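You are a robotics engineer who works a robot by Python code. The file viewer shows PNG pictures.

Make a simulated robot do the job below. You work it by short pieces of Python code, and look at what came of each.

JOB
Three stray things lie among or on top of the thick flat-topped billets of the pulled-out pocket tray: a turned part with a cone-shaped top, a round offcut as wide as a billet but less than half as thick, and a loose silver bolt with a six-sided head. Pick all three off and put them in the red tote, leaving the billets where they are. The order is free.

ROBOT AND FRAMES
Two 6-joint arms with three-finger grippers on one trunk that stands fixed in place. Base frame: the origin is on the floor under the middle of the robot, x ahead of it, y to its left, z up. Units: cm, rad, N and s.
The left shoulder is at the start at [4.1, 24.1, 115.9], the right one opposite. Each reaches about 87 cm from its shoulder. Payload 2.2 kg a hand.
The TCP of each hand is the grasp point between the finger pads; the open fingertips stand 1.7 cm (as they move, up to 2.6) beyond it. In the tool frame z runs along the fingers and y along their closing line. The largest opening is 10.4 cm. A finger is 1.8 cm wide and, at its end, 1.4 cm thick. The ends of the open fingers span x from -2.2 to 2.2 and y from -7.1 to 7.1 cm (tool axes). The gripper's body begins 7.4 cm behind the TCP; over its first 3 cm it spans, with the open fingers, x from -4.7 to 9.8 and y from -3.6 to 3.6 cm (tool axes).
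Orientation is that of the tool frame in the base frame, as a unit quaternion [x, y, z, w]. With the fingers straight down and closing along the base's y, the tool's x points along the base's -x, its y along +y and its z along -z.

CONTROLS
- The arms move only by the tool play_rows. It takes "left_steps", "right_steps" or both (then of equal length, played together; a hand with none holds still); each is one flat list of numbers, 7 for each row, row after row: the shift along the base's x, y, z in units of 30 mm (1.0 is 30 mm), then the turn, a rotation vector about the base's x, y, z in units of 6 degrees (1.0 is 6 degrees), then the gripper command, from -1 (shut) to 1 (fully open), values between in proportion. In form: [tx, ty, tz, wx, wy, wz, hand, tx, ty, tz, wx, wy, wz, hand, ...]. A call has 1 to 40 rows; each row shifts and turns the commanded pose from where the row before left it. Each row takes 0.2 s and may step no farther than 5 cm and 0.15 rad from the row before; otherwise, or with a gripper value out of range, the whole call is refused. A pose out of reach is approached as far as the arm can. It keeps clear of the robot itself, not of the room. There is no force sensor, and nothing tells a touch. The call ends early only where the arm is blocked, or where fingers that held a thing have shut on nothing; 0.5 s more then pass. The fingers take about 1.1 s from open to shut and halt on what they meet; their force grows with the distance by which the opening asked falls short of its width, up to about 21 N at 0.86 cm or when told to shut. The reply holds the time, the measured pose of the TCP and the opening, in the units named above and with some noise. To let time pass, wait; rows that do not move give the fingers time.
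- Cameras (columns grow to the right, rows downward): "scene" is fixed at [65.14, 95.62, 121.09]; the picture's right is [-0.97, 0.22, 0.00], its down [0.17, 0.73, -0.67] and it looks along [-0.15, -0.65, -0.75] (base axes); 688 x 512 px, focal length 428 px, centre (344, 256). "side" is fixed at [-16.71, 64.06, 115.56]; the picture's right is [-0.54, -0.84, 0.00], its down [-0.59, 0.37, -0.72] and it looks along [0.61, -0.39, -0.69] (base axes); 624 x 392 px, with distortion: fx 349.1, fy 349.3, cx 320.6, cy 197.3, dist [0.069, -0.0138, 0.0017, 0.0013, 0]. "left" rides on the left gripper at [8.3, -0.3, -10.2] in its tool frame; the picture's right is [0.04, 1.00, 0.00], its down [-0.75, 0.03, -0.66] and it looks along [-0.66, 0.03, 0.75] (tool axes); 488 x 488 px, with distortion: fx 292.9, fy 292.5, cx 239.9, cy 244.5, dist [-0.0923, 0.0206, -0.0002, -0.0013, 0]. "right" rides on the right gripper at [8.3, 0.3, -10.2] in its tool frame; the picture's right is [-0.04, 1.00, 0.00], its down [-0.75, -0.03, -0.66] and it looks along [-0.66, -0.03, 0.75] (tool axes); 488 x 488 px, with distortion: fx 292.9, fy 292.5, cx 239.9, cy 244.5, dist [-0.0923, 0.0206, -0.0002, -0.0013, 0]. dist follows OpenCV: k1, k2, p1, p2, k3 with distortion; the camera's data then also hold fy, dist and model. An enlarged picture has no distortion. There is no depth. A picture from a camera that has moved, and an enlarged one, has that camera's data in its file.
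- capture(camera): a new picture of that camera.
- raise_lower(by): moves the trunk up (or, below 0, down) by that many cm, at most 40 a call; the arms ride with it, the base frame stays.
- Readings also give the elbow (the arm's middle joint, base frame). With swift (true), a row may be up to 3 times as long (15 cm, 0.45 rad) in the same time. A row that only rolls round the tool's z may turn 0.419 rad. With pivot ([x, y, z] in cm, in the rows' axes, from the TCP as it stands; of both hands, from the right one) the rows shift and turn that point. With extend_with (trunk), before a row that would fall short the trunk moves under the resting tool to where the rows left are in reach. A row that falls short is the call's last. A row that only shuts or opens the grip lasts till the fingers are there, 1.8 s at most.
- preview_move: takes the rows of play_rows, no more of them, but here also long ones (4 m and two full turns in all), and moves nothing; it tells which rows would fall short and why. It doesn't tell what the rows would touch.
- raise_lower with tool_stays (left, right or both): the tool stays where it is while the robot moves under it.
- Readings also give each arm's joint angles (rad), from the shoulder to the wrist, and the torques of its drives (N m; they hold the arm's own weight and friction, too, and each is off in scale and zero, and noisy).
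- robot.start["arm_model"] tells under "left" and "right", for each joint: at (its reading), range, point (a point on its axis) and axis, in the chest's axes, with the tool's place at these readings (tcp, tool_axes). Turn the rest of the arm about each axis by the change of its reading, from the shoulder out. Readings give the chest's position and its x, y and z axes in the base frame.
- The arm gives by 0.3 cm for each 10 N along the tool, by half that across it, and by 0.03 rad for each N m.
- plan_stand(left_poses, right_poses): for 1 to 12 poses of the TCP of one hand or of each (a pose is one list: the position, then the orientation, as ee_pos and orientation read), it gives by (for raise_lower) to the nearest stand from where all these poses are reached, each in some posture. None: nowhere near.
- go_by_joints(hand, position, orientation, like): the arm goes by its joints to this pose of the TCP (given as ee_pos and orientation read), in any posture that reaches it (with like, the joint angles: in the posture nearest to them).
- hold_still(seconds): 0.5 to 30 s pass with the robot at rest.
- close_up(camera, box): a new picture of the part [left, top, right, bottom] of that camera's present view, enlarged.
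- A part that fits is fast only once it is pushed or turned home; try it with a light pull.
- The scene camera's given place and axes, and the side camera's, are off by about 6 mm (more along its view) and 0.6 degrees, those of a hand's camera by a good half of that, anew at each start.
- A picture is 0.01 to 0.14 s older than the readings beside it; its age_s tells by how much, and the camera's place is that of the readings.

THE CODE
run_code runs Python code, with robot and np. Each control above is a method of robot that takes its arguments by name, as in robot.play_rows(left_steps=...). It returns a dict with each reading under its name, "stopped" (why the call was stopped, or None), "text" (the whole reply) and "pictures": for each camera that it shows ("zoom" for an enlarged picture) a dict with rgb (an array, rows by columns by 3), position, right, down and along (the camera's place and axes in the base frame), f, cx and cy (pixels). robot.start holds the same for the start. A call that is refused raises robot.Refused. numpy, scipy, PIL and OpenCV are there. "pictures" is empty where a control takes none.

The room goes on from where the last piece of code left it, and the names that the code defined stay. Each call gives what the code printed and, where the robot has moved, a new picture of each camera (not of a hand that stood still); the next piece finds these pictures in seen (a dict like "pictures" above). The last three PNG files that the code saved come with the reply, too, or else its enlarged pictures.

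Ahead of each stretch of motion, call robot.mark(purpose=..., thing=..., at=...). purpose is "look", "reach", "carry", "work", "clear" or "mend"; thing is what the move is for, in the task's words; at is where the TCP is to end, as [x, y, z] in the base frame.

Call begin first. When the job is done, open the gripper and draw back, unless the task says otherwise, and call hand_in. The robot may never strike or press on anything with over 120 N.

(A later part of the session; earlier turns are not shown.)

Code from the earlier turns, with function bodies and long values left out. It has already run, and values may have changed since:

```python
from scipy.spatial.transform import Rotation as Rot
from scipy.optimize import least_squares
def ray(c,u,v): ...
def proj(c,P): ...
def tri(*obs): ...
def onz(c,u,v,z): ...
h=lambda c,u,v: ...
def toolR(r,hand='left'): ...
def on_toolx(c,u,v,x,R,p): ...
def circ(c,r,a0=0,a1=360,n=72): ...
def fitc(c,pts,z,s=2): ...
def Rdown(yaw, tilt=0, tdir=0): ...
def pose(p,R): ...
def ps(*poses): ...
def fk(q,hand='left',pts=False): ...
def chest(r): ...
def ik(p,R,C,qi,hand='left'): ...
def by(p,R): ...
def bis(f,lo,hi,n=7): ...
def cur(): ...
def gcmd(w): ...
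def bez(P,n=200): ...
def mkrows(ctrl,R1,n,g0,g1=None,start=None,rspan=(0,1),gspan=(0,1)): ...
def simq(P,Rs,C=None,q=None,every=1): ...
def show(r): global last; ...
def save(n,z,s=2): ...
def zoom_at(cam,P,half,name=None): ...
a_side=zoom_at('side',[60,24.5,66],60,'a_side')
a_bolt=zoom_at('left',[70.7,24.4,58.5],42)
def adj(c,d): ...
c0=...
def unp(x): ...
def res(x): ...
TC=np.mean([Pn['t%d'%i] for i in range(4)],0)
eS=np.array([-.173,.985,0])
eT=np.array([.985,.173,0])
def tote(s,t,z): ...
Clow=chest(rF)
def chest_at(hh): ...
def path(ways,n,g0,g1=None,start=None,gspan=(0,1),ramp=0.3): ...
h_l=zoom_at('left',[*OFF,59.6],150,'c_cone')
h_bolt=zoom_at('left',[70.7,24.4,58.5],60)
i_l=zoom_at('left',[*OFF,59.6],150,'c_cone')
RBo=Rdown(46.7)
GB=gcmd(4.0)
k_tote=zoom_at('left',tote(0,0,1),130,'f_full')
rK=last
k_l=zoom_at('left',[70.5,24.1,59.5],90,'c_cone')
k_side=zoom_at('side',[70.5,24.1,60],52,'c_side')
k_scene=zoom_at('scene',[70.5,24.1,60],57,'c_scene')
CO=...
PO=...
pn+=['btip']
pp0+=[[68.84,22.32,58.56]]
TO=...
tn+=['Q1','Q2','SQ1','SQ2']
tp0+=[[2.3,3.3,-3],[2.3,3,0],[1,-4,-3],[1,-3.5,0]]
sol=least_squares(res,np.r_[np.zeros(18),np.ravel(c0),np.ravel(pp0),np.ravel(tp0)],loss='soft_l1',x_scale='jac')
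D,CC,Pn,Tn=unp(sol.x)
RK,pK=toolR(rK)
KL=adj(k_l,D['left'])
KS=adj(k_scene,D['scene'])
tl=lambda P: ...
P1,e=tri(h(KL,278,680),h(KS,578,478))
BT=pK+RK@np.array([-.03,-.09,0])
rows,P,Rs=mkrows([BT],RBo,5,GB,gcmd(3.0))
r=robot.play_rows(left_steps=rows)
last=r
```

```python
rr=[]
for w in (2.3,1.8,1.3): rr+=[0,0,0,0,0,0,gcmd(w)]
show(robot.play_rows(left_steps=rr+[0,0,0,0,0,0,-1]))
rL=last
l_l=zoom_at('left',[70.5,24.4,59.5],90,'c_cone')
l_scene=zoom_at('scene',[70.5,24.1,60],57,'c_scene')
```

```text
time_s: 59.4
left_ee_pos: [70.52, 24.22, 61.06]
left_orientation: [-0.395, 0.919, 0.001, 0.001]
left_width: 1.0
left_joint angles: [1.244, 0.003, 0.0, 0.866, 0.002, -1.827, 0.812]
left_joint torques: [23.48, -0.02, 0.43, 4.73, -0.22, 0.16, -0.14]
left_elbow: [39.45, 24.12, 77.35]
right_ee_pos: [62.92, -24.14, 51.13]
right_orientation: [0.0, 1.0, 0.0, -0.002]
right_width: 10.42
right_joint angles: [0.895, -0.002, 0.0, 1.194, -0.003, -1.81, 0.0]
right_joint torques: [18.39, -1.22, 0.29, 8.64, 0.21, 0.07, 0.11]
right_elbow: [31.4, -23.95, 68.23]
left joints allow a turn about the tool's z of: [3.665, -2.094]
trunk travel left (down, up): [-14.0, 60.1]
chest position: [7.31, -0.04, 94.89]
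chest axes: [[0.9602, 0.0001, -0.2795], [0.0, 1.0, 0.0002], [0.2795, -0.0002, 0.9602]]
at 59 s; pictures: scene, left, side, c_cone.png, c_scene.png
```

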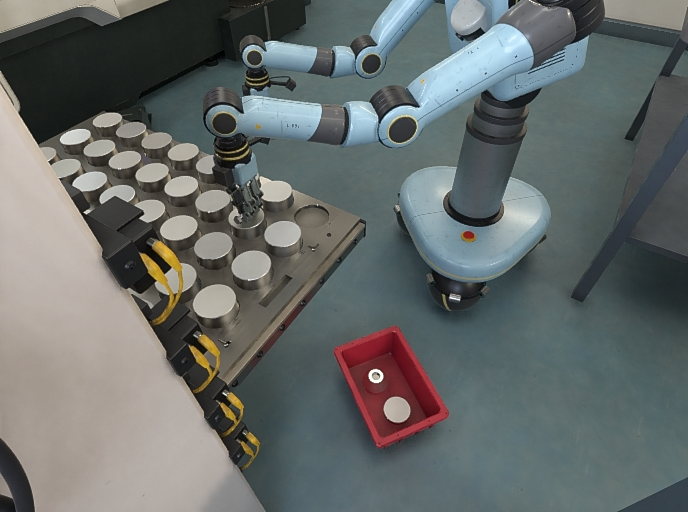

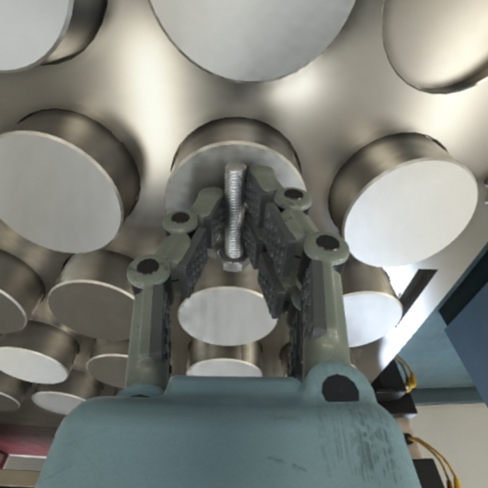

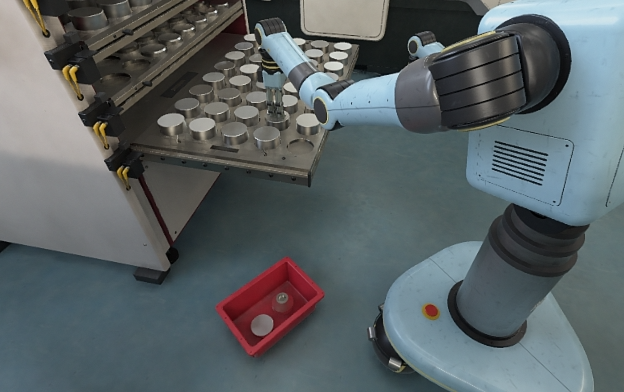

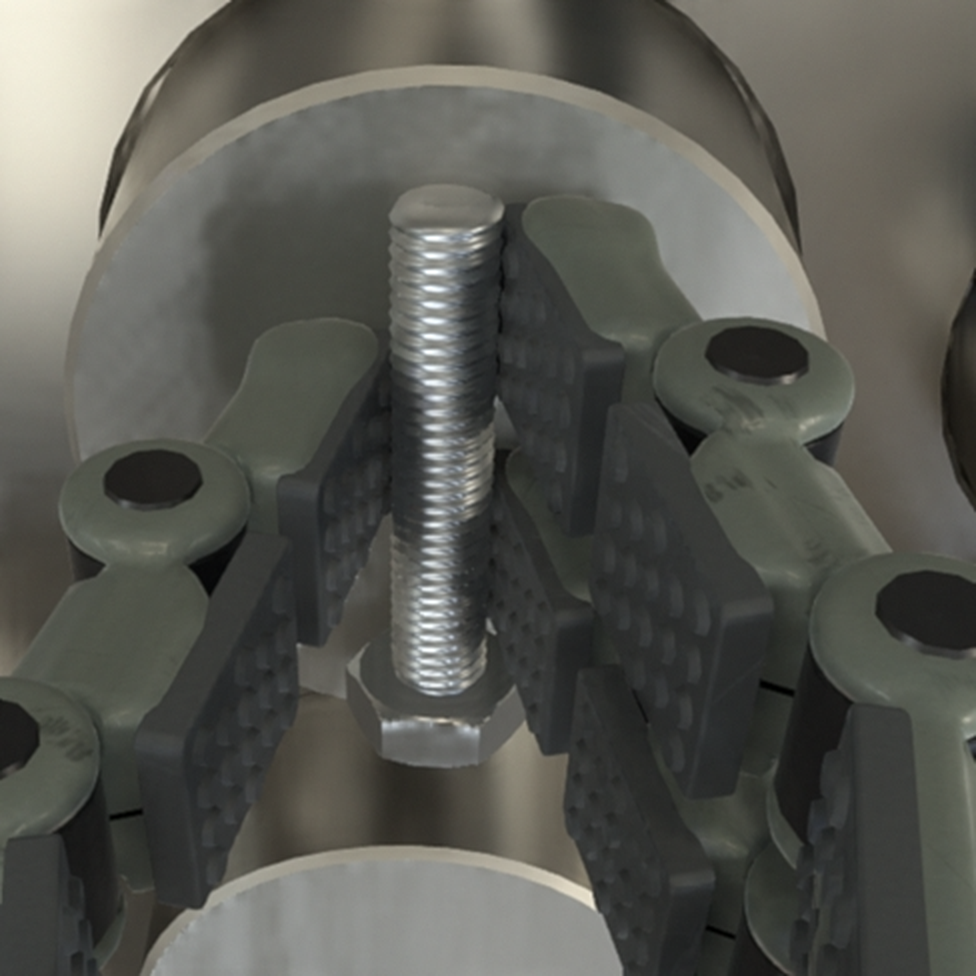

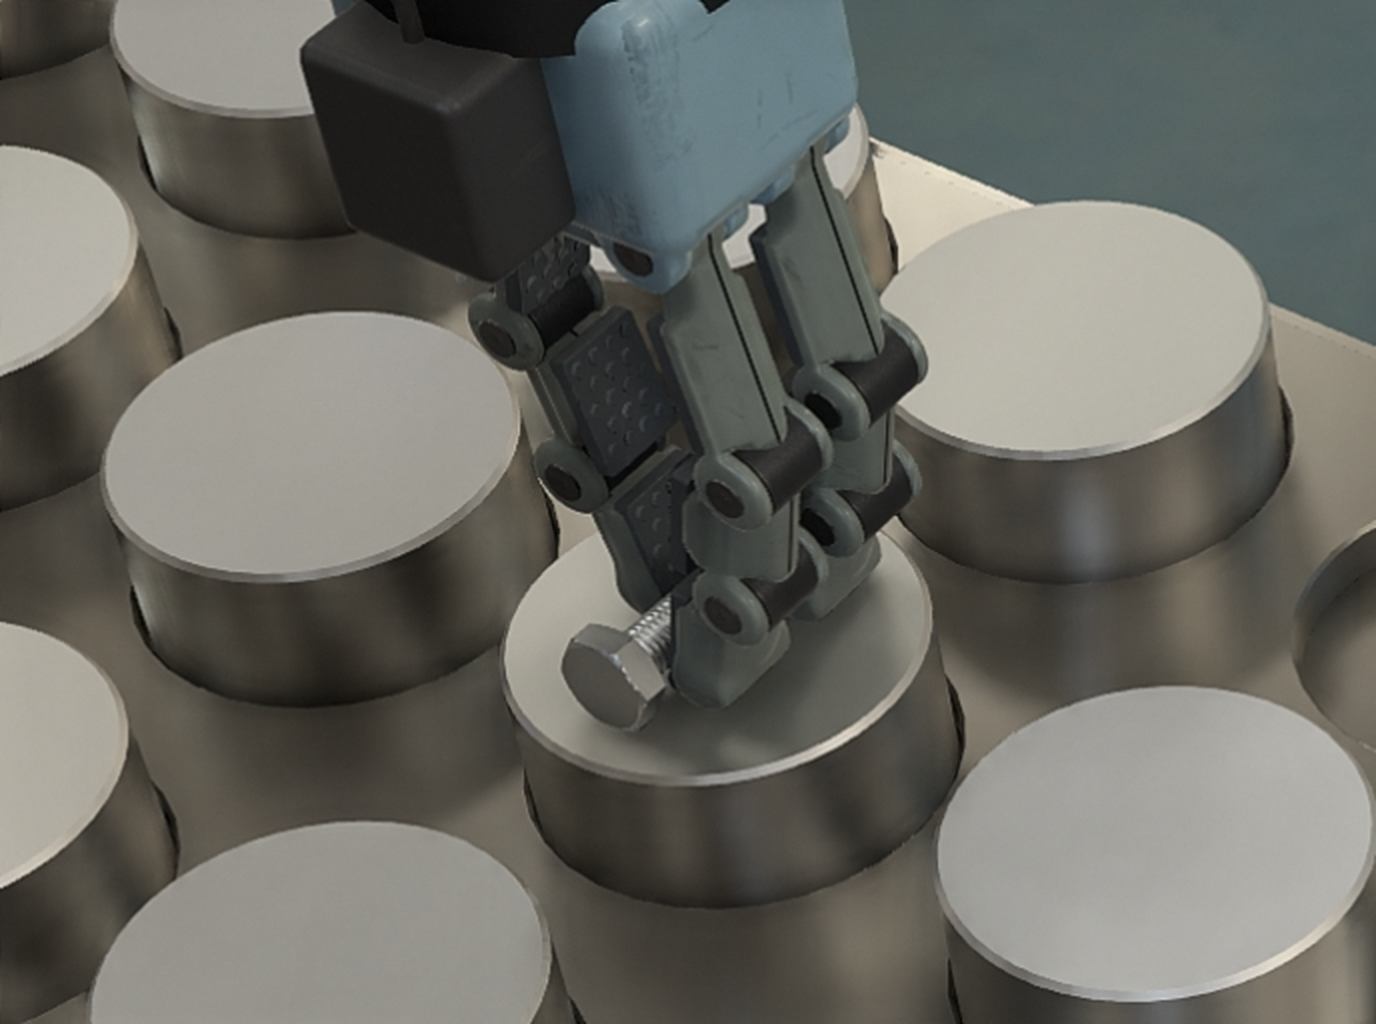

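```python
KT=adj(k_tote,D['left'])
st=lambda P:np.stack([(np.atleast_2d(P)-TC)@eS,(np.atleast_2d(P)-TC)@eT],1)
cC=onz(*h(KT,382,444),4.95);cO=onz(*h(KT,614,250),1.75)
print(cC,cO,st(cC),st(cO),[st(onz(*h(KT,*uv),.2)) for uv in ((122,268),(313,616),(832,400))])
gp=[]
for z,y in ((2.5,2.6),(-.1,3.8),(-3.05,4.4),(-7.6,3.4)):
    gp+=[[x,y,z] for x in np.linspace(-2.35,2.35,5)]+[[x,-y,z] for x in (-1,0,1)]
gp+=[[-3.4,.9,2],[-3.4,-.9,2],[2.4,.5,2.2],[2.4,-.5,2.2]]+[[x,y,-7.2] for x in (-2.8,2.8) for y in (-3.6,3.6)]+[[-4.7,y,-7.2] for y in (-2,2)]
gp=np.array(gp)
def clear(p,R):
    W=p+R.apply(gp);s,t=st(W).T;z=W[:,2];m=.1*z
    c=[np.min(np.minimum.reduce([s+11.8+m,12+m-s,t+7.1+m,7.5+m-t]))]
    rc=np.interp(z,[0,2.1,5,6],[3.85,3.85,2.1,0]);c.append(np.min((np.linalg.norm(W[:,:2]-cC[:2],axis=1)-rc)[z<6.5]))
    c.append(np.min((np.linalg.norm(W[:,:2]-cO[:2],axis=1)-3.85)[z<2.3]))
    return c
best=[]
for yaw in range(-40,101,10):
    R=Rdown(yaw);b=max((min(clear(tote(s,t,2.9),R)),s,t) for s in np.arange(-9,3,.5) for t in np.arange(-5,-2,.25));print(yaw,np.array(b))
```

```text
[43.83 41.26  4.95] [40.1  50.94  1.75] [[-4.37  1.3 ]] [[ 5.81 -0.69]] [array([[-11.67,  -7.21]]), array([[-11.64,   8.02]]), array([[12.6 ,  8.05]])]
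-40 [-0.48  0.5  -4.  ]
-30 [-0.35  0.5  -4.  ]
-20 [-0.19  0.5  -4.  ]
-10 [-0.23  0.5  -4.25]
0 [-0.03  0.   -4.75]
10 [ 0.02 -0.5  -4.75]
20 [-0.11 -0.5  -4.25]
30 [-0.2 -0.5 -4. ]
40 [-0.53  0.   -3.75]
50 [-0.69 -8.5  -3.75]
60 [-0.69 -9.   -3.5 ]
70 [-0.79 -9.   -3.5 ]
80 [-0.74 -9.   -3.5 ]
90 [-0.45 -9.   -3.25]
100 [ 0.01 -9.   -3.25]
at 59 s; pictures: none, as the robot has not moved
```

```python
from scipy.optimize import differential_evolution
SH=Clow[0]+Clow[1]@np.array([1.95,24.1,.03])
low=np.array([[x,y,2.65] for x in (-2.2,2.2) for y in (.5,1.6)]+[[x,-1.6,2.65] for x in (-.9,.9)]+[[-3.2,0,2.75],[2.3,0,2.75]])
camp=np.array([[x,y,z] for x,z in ((8.5,-9.8),(10.1,-11.5),(7,-11),(3,-12)) for y in (-1.4,1.4)])
def mk(x):
    R=Rot.from_rotvec(np.radians([x[3],x[4],0]))*Rdown(x[2])
    z=.2-R.apply(low)[:,2].min();return tote(x[0],x[1],z),R
def ev(x):
    p,R=mk(x);d=np.linalg.norm(p+R.apply([0,0,-21.22])-SH)
    return clear(p,R)+[(p+R.apply(camp))[:,2].min()-10.6],d,(p+R.apply([-.8,0,2.05]))[2]
def cost(x):
    c,d,hb=ev(x);return -min(min(c),1.3)+3*max(0,d-65.3)+1.0*hb
for b in ([(-3,3),(-6,-2)],[(0,8),(2,7)],[(-11,-6),(-6,-2)]):
    r=differential_evolution(cost,b+[(-60,120),(-25,25),(-25,25)],seed=1,maxiter=60,popsize=12,tol=1e-3)
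    c,d,hb=ev(r.x);print(r.x,np.array(c),round(d,1),round(hb,2),mk(r.x)[0])
```

```text
[ 0.15 -4.6  -2.98 -3.47  0.18] [0.1  0.1  0.1  2.04] 64.3 0.9 [37.23 44.69  2.94]
[  1.36   3.95  65.69   5.54 -14.52] [0.44 0.43 0.43 0.43] 65.3 1.65 [45.45 47.36  3.47]
[-8.16 -4.71 10.12 -3.54 -0.63] [0.06 0.06 7.8  2.04] 62.3 0.9 [38.56 36.48  2.95]
at 59 s; pictures: none, as the robot has not moved
```

```python
print('rim inner',[st(onz(*h(KT,*uv),10.4)) for uv in ((272,757),(945,505),(0,290),(560,0))], 'dots',st(onz(*h(KT,258,788),10.4)),st(Pn['t1']),Pn['t0'],Pn['t1'])
LL=adj(l_l,D['left']);RL,pL=toolR(rL)
for uv in ((640,205),(660,260),(853,385)): print(on_toolx(*h(LL,*uv),2.2,RL,pL))
print(on_toolx(adj(seen['left'],D['left']),349,248,2.2,RL,pL))
gp=[]
for z,y in ((2.5,2.0),(1.2,2.3),(.5,3.0),(-.1,3.4),(-3.05,4.1),(-7.6,3.2)):
    gp+=[[x,y,z] for x in np.linspace(-2.3,2.3,5)]+[[x,-y,z] for x in (-1,0,1)]
gp+=[[-3.4,.9,2],[-3.4,-.9,2],[2.4,.5,2.2],[2.4,-.5,2.2]]+[[x,y,-7.4] for x in (-2.8,2.8) for y in (-3.4,3.4)]+[[-4.7,y,-7.4] for y in (-2,2)]
gp=np.array(gp)
def clear(p,R):
    W=p+R.apply(gp);s,t=st(W).T;z=W[:,2];m=.09*z
    c=[np.min(np.minimum.reduce([s+11.8+m,12.3+m-s,t+7.3+m,7.8+m-t]))]
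    d=np.linalg.norm(W[:,:2]-cC[:2],axis=1);c.append(np.min(np.maximum.reduce([d-3.82,(d-3.82)*.857+(z-2.1)*.515,z-5])))
    d=np.linalg.norm(W[:,:2]-cO[:2],axis=1);c.append(np.min(np.maximum(d-3.82,z-1.8)))
    return c
def cost(x):
    c,d,hb=ev(x);return -min(min(c[:3]),c[3]-.5,1.3)+3*max(0,d-65.3)+.7*hb
SOL=[]
for b in ([(-3,3),(-6,-2),(-100,120)],[(0,8),(2,7),(-130,0)],[(0,8),(2,7),(0,130)],[(-11,-6),(-6,-2),(-100,130)]):
    r=differential_evolution(cost,b+[(-25,25),(-25,25)],seed=1,maxiter=70,popsize=12,tol=1e-3);SOL.append(r.x)
    c,d,hb=ev(r.x);print(r.x,np.array(c),round(d,1),round(hb,2),mk(r.x)[0])
```

```text
rim inner [array([[-12.75,   9.12]]), array([[13.52,  9.28]]), array([[-12.08,  -8.37]]), array([[ 5.68, -7.92]])] dots [[-14.04  10.2 ]] [[-13.95   9.85]] [34.91 29.93 10.44] [53.91 33.3  10.39]
[2.2  1.76 2.87]
[2.2  1.84 1.83]
[ 2.2   3.13 -0.09]
[ 2.2   3.84 -3.  ]
[-0.7  -4.33 21.3   3.35  1.32] [0.35 0.35 0.35 2.04] 63.5 0.9 [37.65 43.89  2.95]
[  1.57   3.99 -65.57  11.27 -12.8 ] [0.44 0.43 0.44 2.36] 65.3 1.23 [45.44 47.58  3.26]
[  1.18   3.91  83.69   6.84 -12.89] [0.86 0.3  0.3  0.8 ] 65.3 1.54 [45.44 47.18  3.41]
[-8.98 -3.64 96.11 -0.92  8.04] [0.48 0.48 7.82 1.96] 63.9 1.02 [39.76 35.86  3.05]
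at 59 s; pictures: none, as the robot has not moved
```

```python
tgB=tote(-0.7,-4.2,2.95);RBp=Rdown(21)
robot.mark(purpose='carry',thing='loose silver bolt',at=[float(x) for x in tgB])
p,R=cur()
ways=[(p+[0,0,2.5],R),([57,31,65],Rdown(38,27,5)),([45.5,38.5,61.5],Rdown(30,25,10)),([40,43,48],Rdown(24,6,10)),(tote(-.7,-3.5,33),RBp)]
rows,P,Rs=path(ways,26,-1)
q=simq(P,Rs,every=3)
pv=robot.preview_move(left_steps=rows)['text'];print(pv)
if pv.startswith('every'):
    r=robot.play_rows(left_steps=rows);last=r;print(r['stopped'],r['left_ee_pos'],r['left_width'])
    if r['stopped'] is None and r['left_width']>.7:
        show(robot.raise_lower(by=-14))
        rM=last
        m_full=robot.capture(camera='left')['pictures']['left'];save('f_full',m_full)
        m_scene=zoom_at('scene',[40,45,8],85,'f_scene')
```

```text
max step 3.305475626826933 0.09220506366675797
[70.52 24.22 61.06] [ 1.24  0.    0.86 -0.   -1.82  0.81] 0.0 elbow [39.08 24.12 77.23]
[70.29 24.33 63.86] [ 1.25  0.    0.95 -0.   -1.9   0.81] 0.0 elbow [39.15 24.18 77.36]
[65.13 26.8  64.74] [ 0.94  0.06  1.54  0.03 -1.95  0.74] 0.0 elbow [32.5  26.06 69.08]
[57.53 30.7  65.  ] [ 0.63  0.25  2.01  0.22 -1.88  0.76] 0.0 elbow [23.24 32.54 64.08]
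[49.26 35.86 63.42] [ 0.35  0.64  2.23  0.53 -1.75  0.93] 0.0 elbow [13.96 44.66 67.17]
[43.1  40.42 58.2 ] [ 0.02  1.04  2.22  0.76 -1.4   1.05] 0.0 elbow [ 7.68 53.74 76.95]
[40.39 42.7  50.01] [ 0.04  0.85  1.99  0.76 -1.49  0.75] 0.0 elbow [ 6.71 49.94 71.77]
[38.93 43.73 40.79] [ 0.09  0.64  1.72  0.62 -1.46  0.48] 0.0 elbow [ 6.79 44.64 66.85]
[38.48 44.03 34.35] [ 0.14  0.53  1.5   0.53 -1.36  0.33] 0.0 elbow [ 8.04 41.31 64.57]
[38.46 44.04 33.  ] [ 0.16  0.5   1.44  0.52 -1.33  0.3 ] 0.0 elbow [ 8.43 40.66 64.19]
every row is in reach
None [38.31, 44.07, 32.75] 1.0
time_s: 67.3
left_ee_pos: [38.46, 44.1, 18.87]
left_orientation: [-0.183, 0.983, -0.001, -0.002]
left_width: 1.0
left_joint angles: [0.202, 0.572, 0.0, 1.581, 0.571, -1.292, 0.374]
left_joint torques: [5.41, 14.8, -0.13, 4.37, -0.25, -0.08, -0.11]
left_elbow: [8.67, 42.7, 51.29]
right_ee_pos: [62.8, -24.13, 37.23]
right_orientation: [0.0, 1.0, -0.001, -0.001]
right_width: 10.42
right_joint angles: [0.955, 0.0, 0.0, 1.461, -0.002, -1.923, 0.0]
right_joint torques: [15.87, -1.34, 0.39, 8.75, 0.1, 0.13, 0.12]
right_elbow: [32.02, -24.31, 50.63]
trunk travel left (down, up): [0.0, 74.1]
chest position: [12.39, 0.06, 80.83]
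chest axes: [[0.8809, -0.0001, -0.4734], [0.0, 1.0, -0.0001], [0.4734, 0.0001, 0.8809]]
at 67 s; pictures: scene, right, left, side, f_full.png, f_scene.png
```

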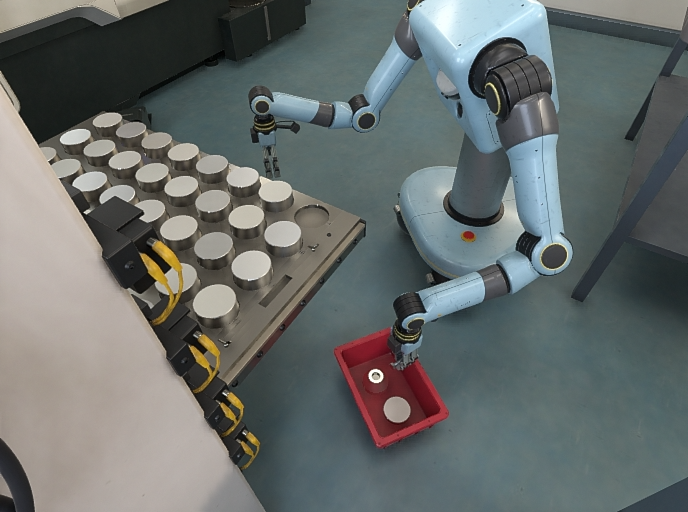

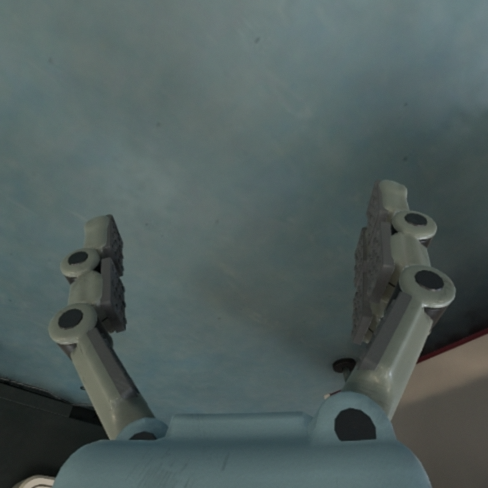

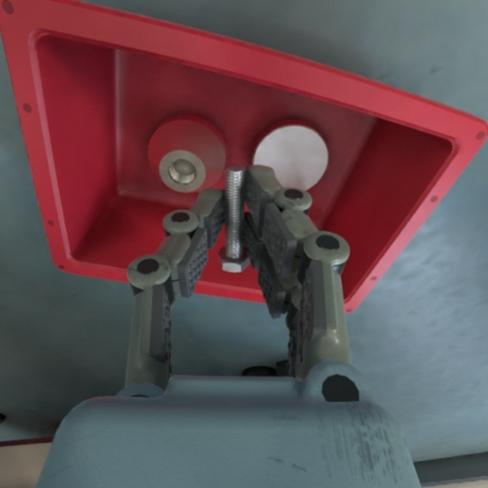

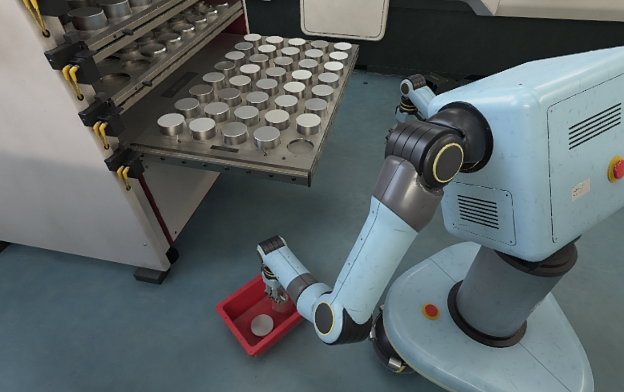

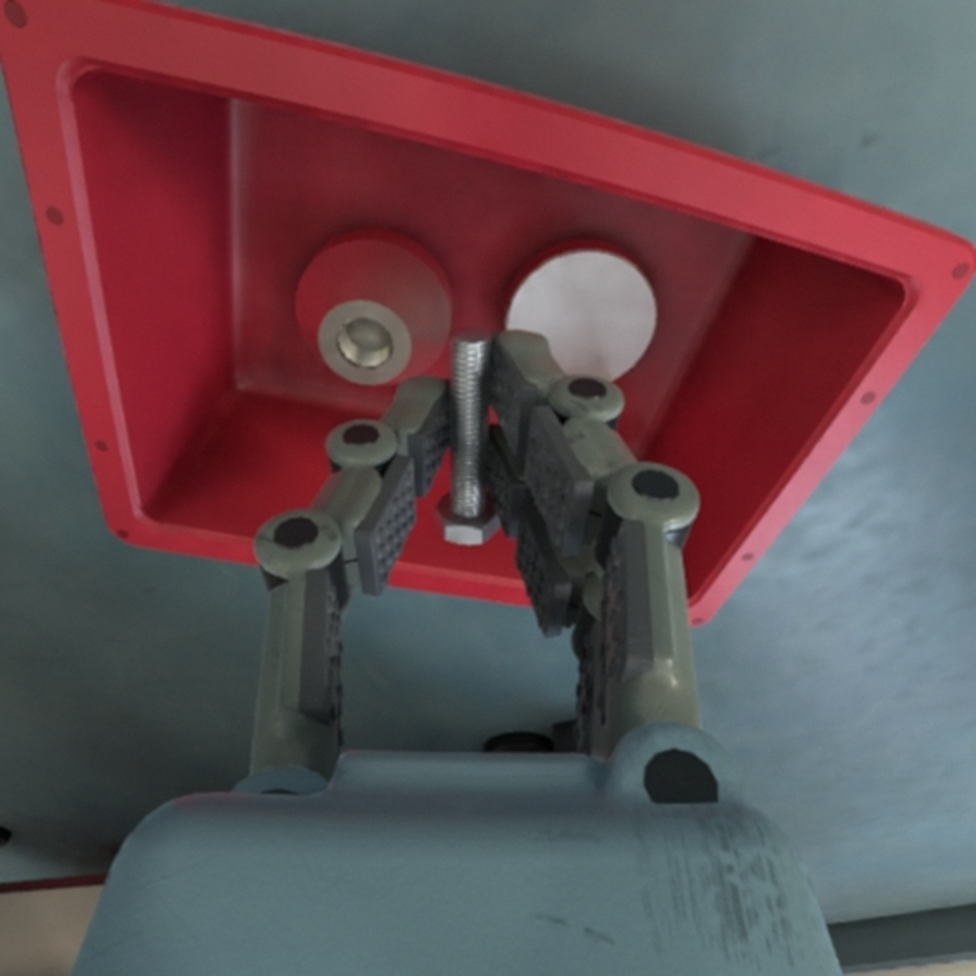

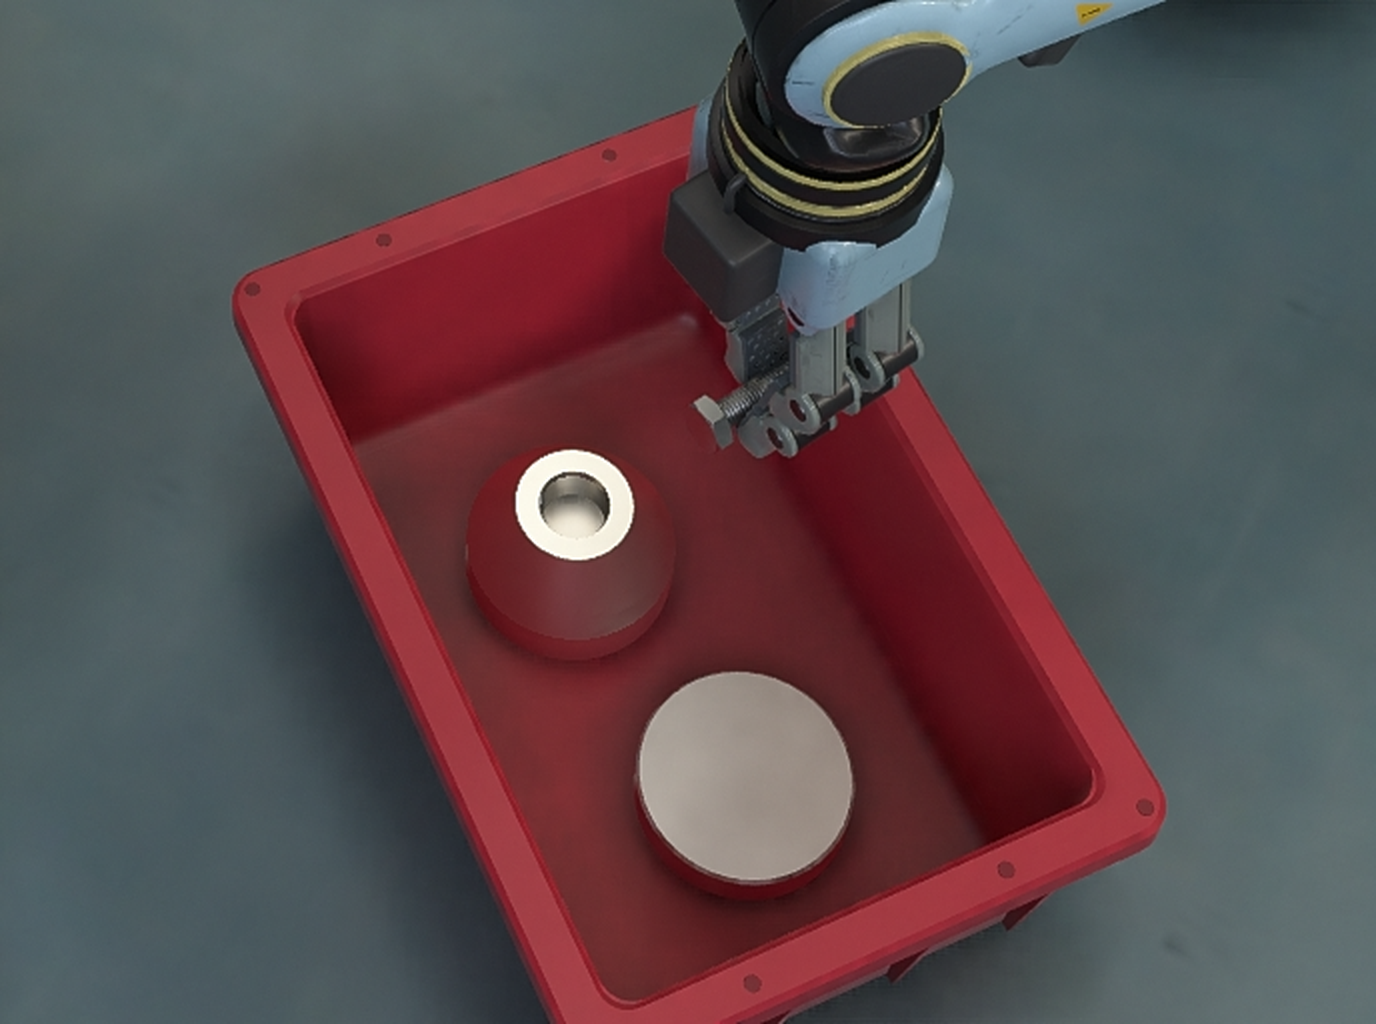

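```python
ML=adj(m_full,D['left'])
cC=onz(*h(ML,365,343),4.95);cO=onz(*h(ML,582,321),1.75);print(st(cC),st(cO))
print('rim inner',[st(onz(*h(ML,*uv),10.2)) for uv in ((230,98),(480,158),(755,235))])
print('dots',[st(onz(*h(ML,*uv),10.4)) for uv in ((15,13),(960,271),(123,533),(698,621))])
r=differential_evolution(cost,[(-3,3),(-6,-2),(0,40),(-8,8),(-8,8)],seed=1,maxiter=70,popsize=12,tol=1e-3)
c,d,hb=ev(r.x);print(r.x,np.array(c),round(d,1),round(hb,2),mk(r.x)[0]);XB=r.x
```

```text
[[-4.5   1.26]] [[ 5.57 -0.7 ]]
rim inner [array([[-8.59, -8.29]]), array([[-1.42, -8.25]]), array([[ 7.58, -8.24]])]
dots [array([[-14.11,  -9.24]]), array([[14.98, -9.14]]), array([[-14.08,  10.38]]), array([[14.89, 10.34]])]
[-0.9  -4.34 21.89  3.33  1.35] [0.31 0.31 0.31 2.04] 63.5 0.9 [37.67 43.7   2.95]
at 67 s; pictures: none, as the robot has not moved
```

```python
tgB,RBp=mk(XB+np.array([0,.1,0,0,0]));tgB[2]=3.05
robot.mark(purpose='carry',thing='loose silver bolt',at=[float(x) for x in tgB])
rows,P,Rs=mkrows([tgB+[0.3,0,7],tgB],RBp,12,-1)
pv=robot.preview_move(left_steps=rows)['text'];print(pv)
if pv.startswith('every'):
    show(robot.play_rows(left_steps=rows))
    zoom_at('scene',[40,45,5],70,'f_scene');zoom_at('side',[40,45,5],60,'f_side')
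```

```text
every row is in reach
time_s: 70.0
left_ee_pos: [37.67, 43.79, 2.98]
left_orientation: [-0.188, 0.982, 0.029, -0.004]
left_width: 1.0
left_joint angles: [0.511, 0.319, 0.0, 0.775, 0.354, -0.846, 0.126]
left_joint torques: [7.5, 12.17, -0.19, 3.41, -0.11, 0.19, -0.13]
left_elbow: [17.67, 34.84, 47.38]
right_ee_pos: [62.83, -24.09, 37.09]
right_orientation: [0.0, 1.0, -0.001, 0.0]
right_width: 10.42
right_joint angles: [0.953, -0.002, 0.0, 1.461, -0.002, -1.922, 0.0]
right_joint torques: [15.62, -0.78, 0.26, 8.21, 0.24, 0.21, 0.11]
right_elbow: [32.36, -24.03, 50.32]
left joints allow a turn about the tool's z of: [3.142, -2.793]
trunk travel left (down, up): [0.0, 74.1]
chest position: [12.36, 0.03, 80.84]
chest axes: [[0.8811, 0.0002, -0.473], [-0.0001, 1.0, 0.0003], [0.473, -0.0002, 0.8811]]
at 70 s; pictures: scene, left, side, f_scene.png, f_side.png
```

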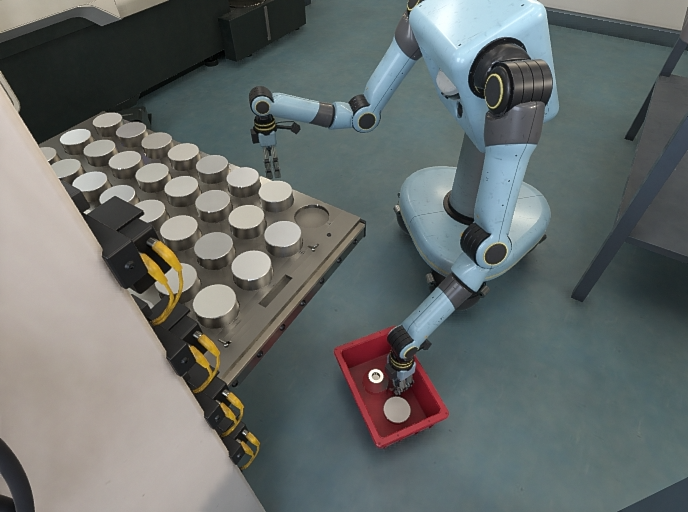

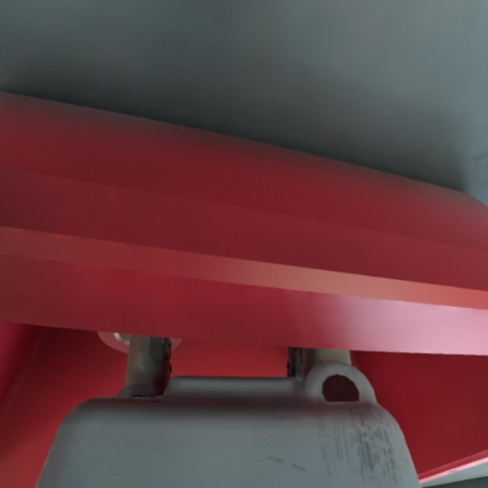

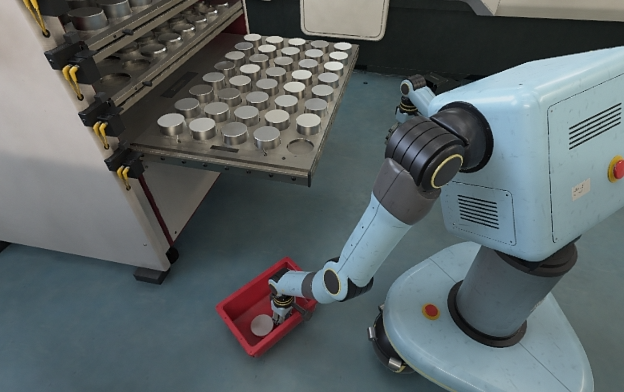

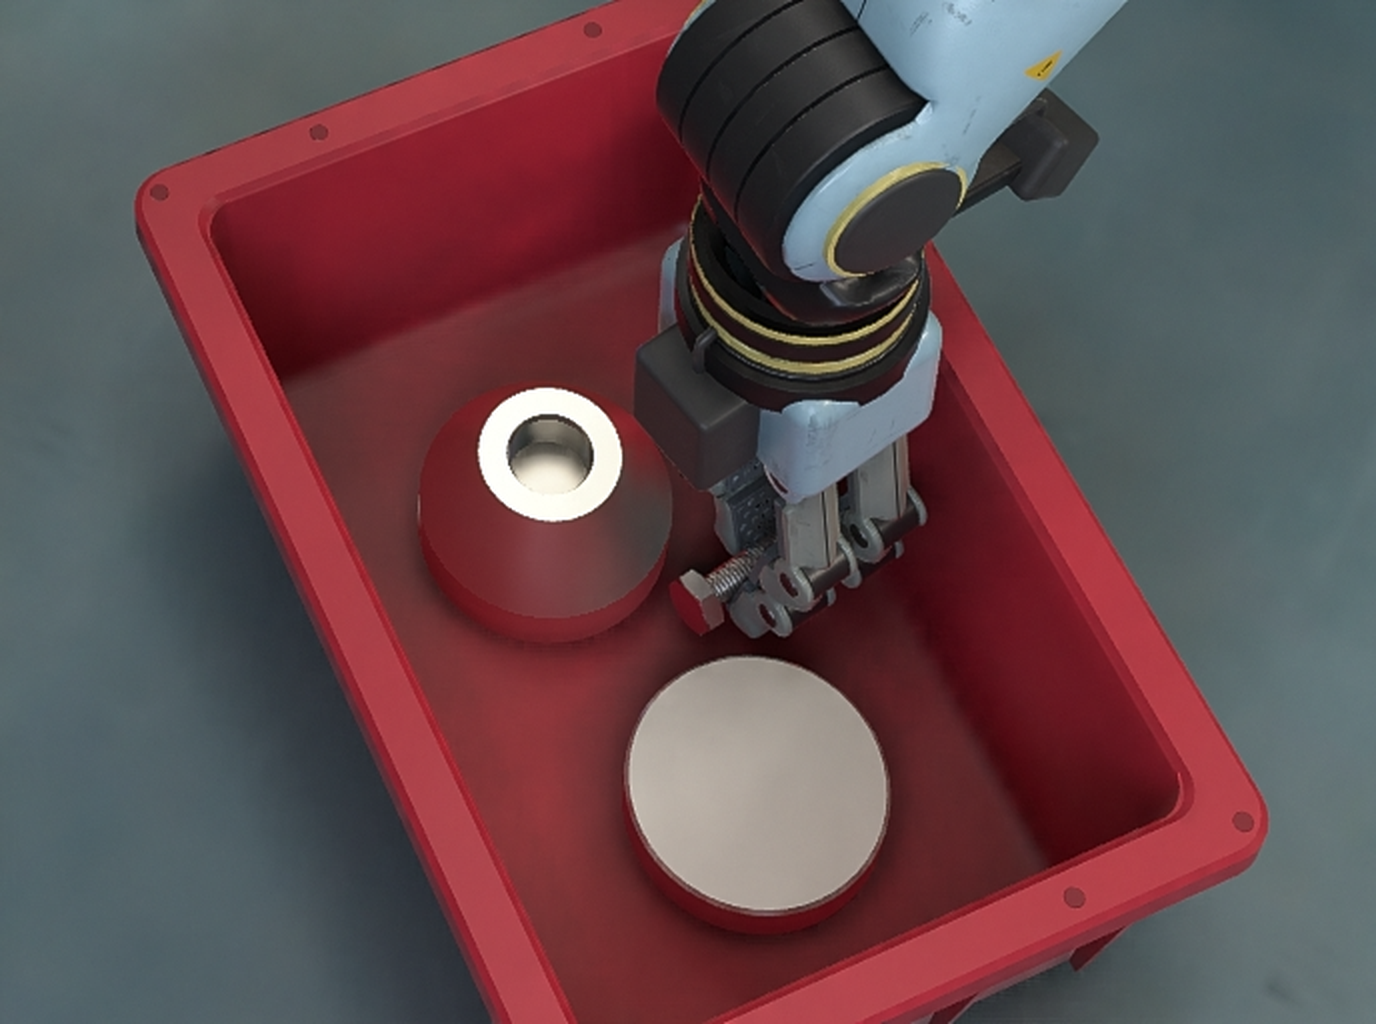

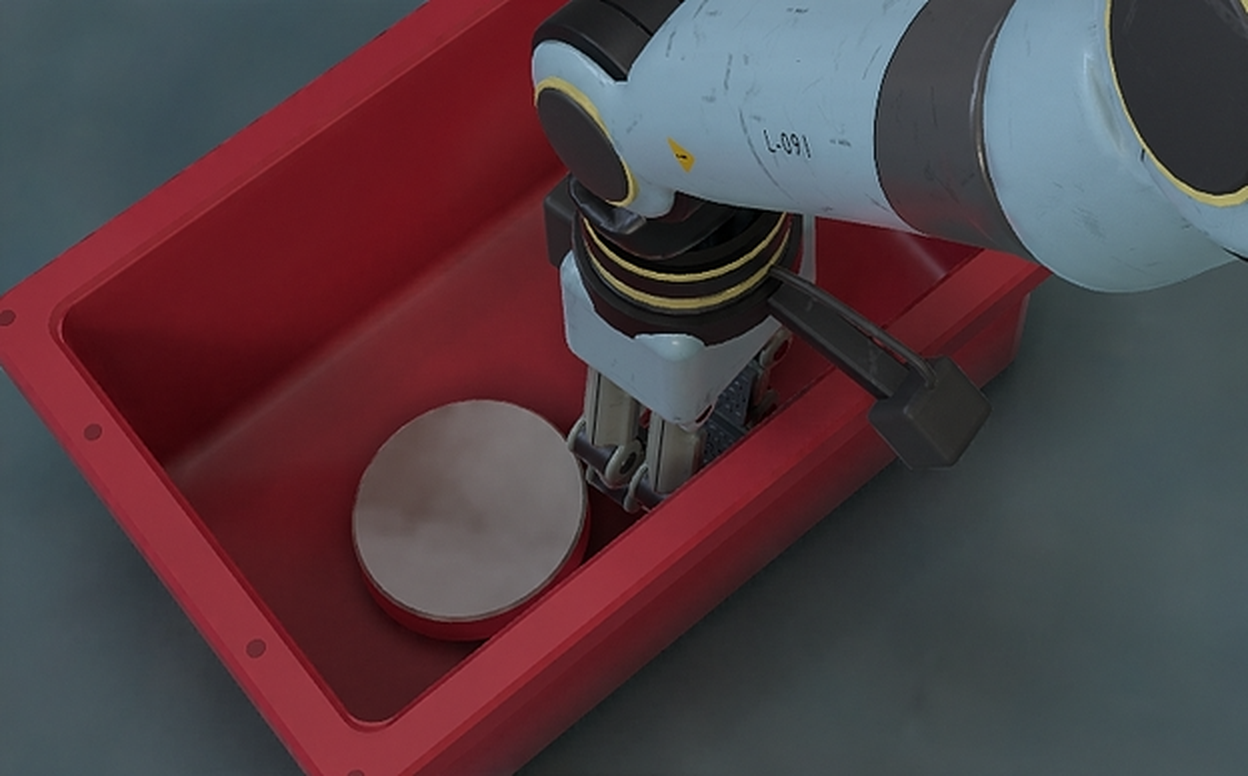

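```python
p,R=cur()
end=np.array([38.5,44,30.])
robot.mark(purpose='clear',thing='loose silver bolt',at=[float(x) for x in end])
rows,P,Rs=mkrows([p+[0,0,8],end],None,12,gcmd(2.1),1,gspan=(.4,1))
show(robot.play_rows(left_steps=[0,0,0,0,0,0,gcmd(2.1)]+rows))
zoom_at('left',tote(0,0,1),130,'e1')
save('e2',robot.close_up(camera='side',box=[130,20,370,190])['pictures']['zoom'])
save('e3',robot.close_up(camera='scene',box=[30,100,380,360])['pictures']['zoom'])
```

```text
time_s: 73.2
left_ee_pos: [38.53, 43.99, 29.99]
left_orientation: [-0.189, 0.981, 0.03, -0.004]
left_width: 10.43
left_joint angles: [0.117, 0.813, 0.0, 1.944, 0.696, -1.497, 0.656]
left_joint torques: [5.65, 16.31, -0.36, 3.49, -0.19, -0.12, -0.23]
left_elbow: [7.98, 49.28, 56.87]
right_ee_pos: [62.83, -24.09, 37.07]
right_orientation: [0.0, 1.0, -0.001, -0.001]
right_width: 10.42
right_joint angles: [0.953, -0.002, 0.0, 1.461, -0.002, -1.922, 0.0]
right_joint torques: [15.95, -1.0, 0.32, 8.65, 0.18, 0.09, 0.13]
right_elbow: [32.36, -24.03, 50.32]
left joints allow a turn about the tool's z of: [3.665, -2.269]
trunk travel left (down, up): [0.0, 74.1]
chest position: [12.38, 0.06, 80.83]
chest axes: [[0.8809, -0.0001, -0.4733], [0.0, 1.0, -0.0001], [0.4733, 0.0001, 0.8809]]
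at 73 s; pictures: scene, left, side, e1.png, e2.png, e3.png
```

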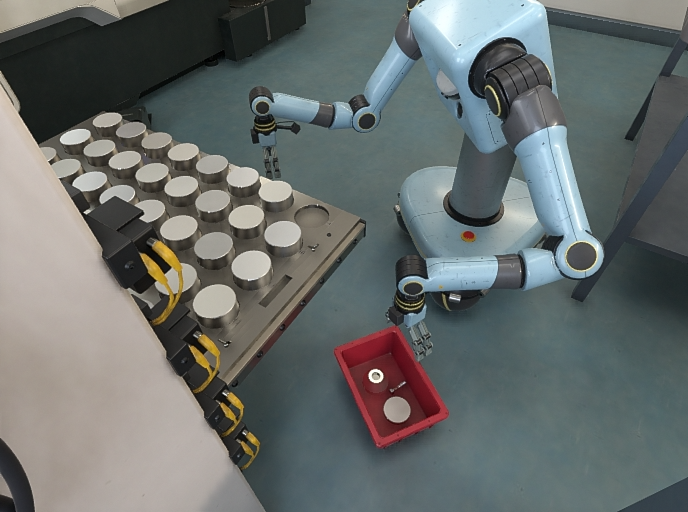

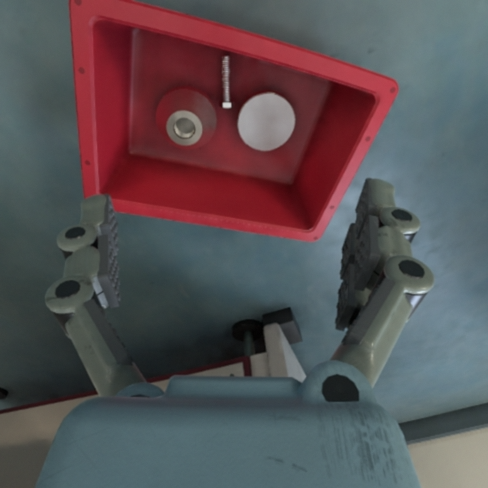

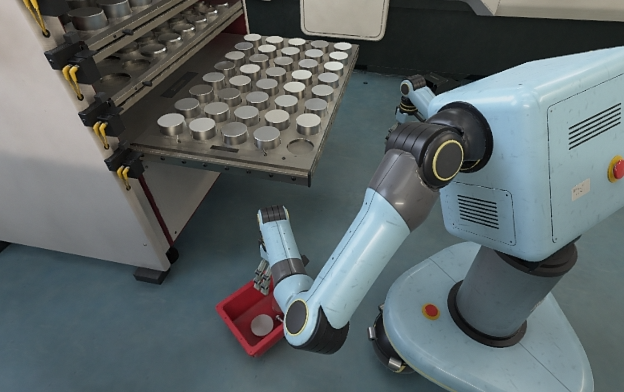

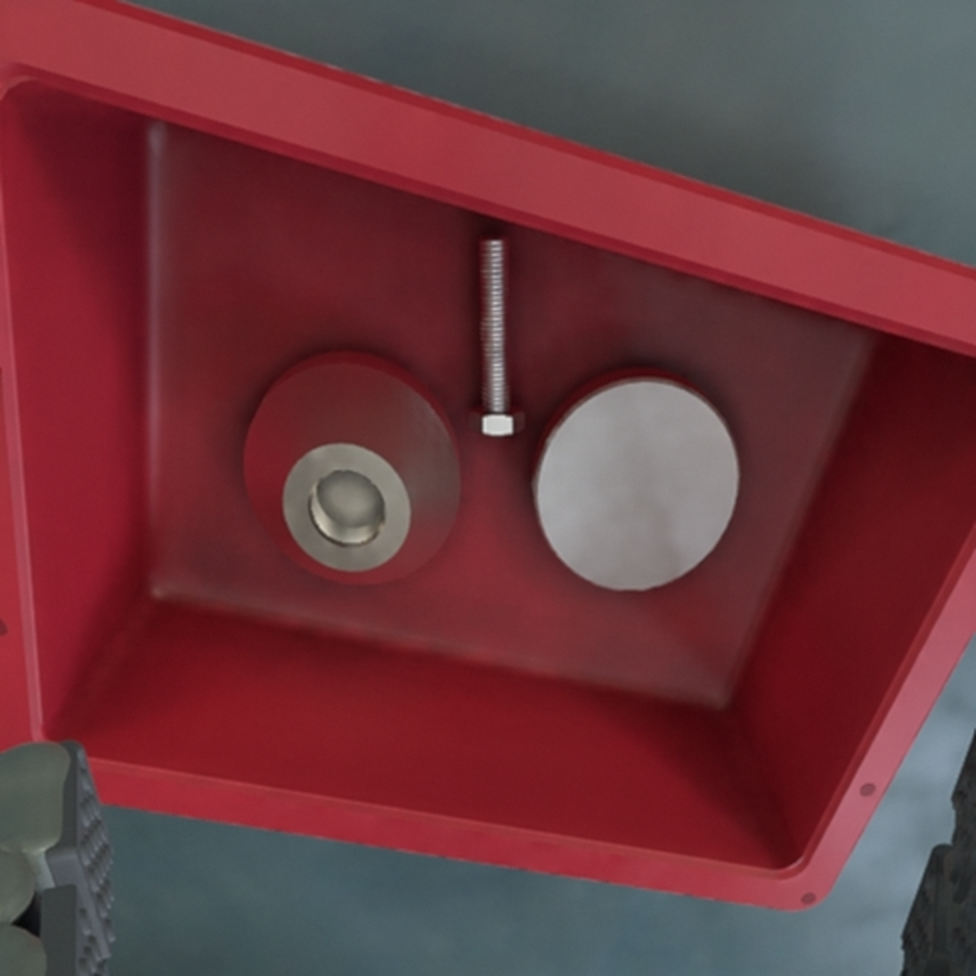

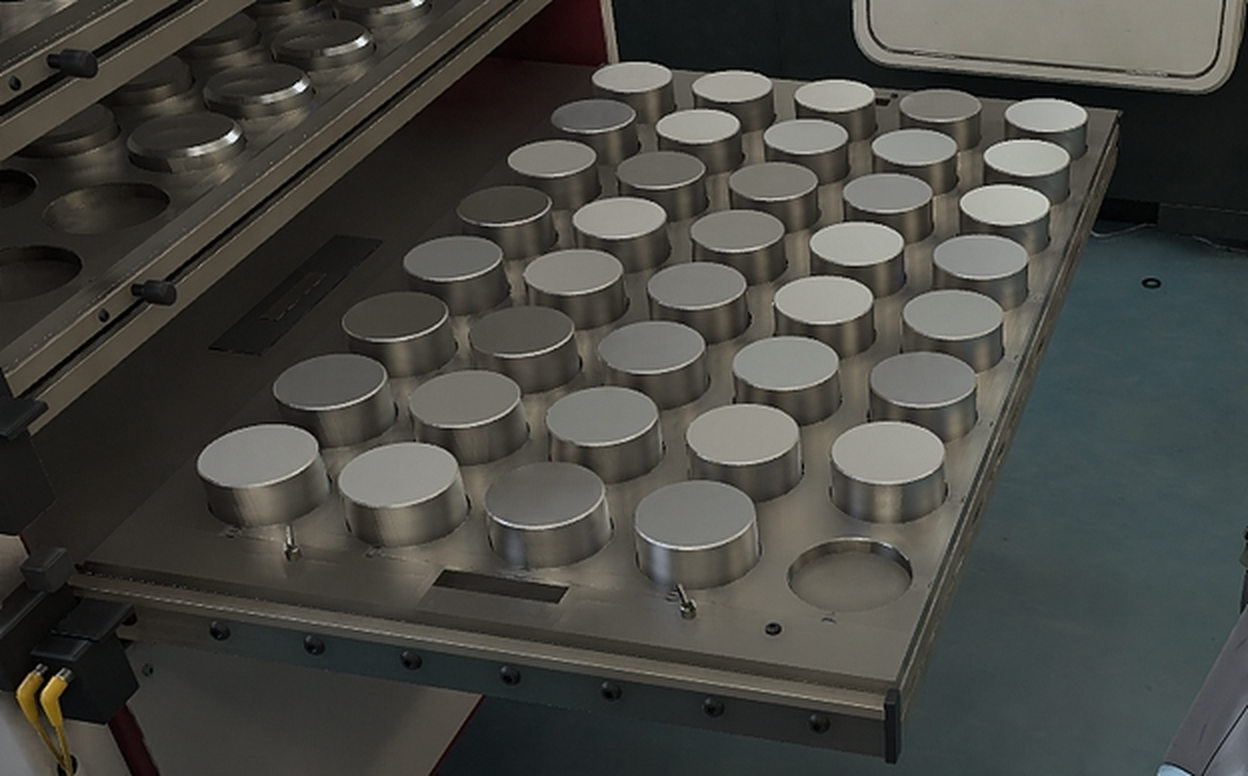

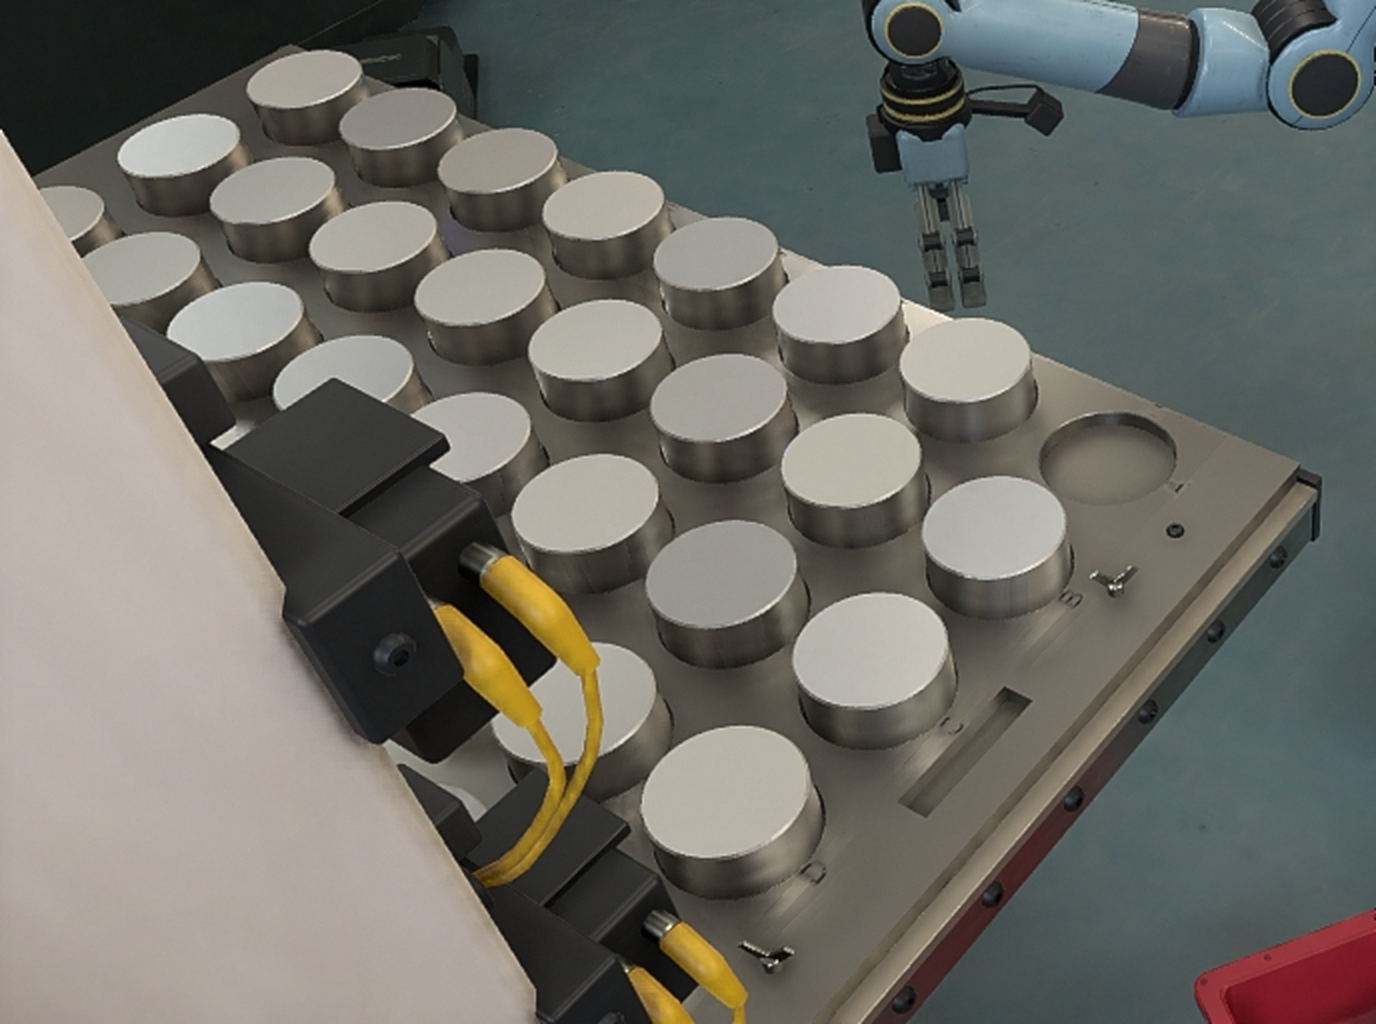

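Request:
hand_in()

```text
Handed in.
```

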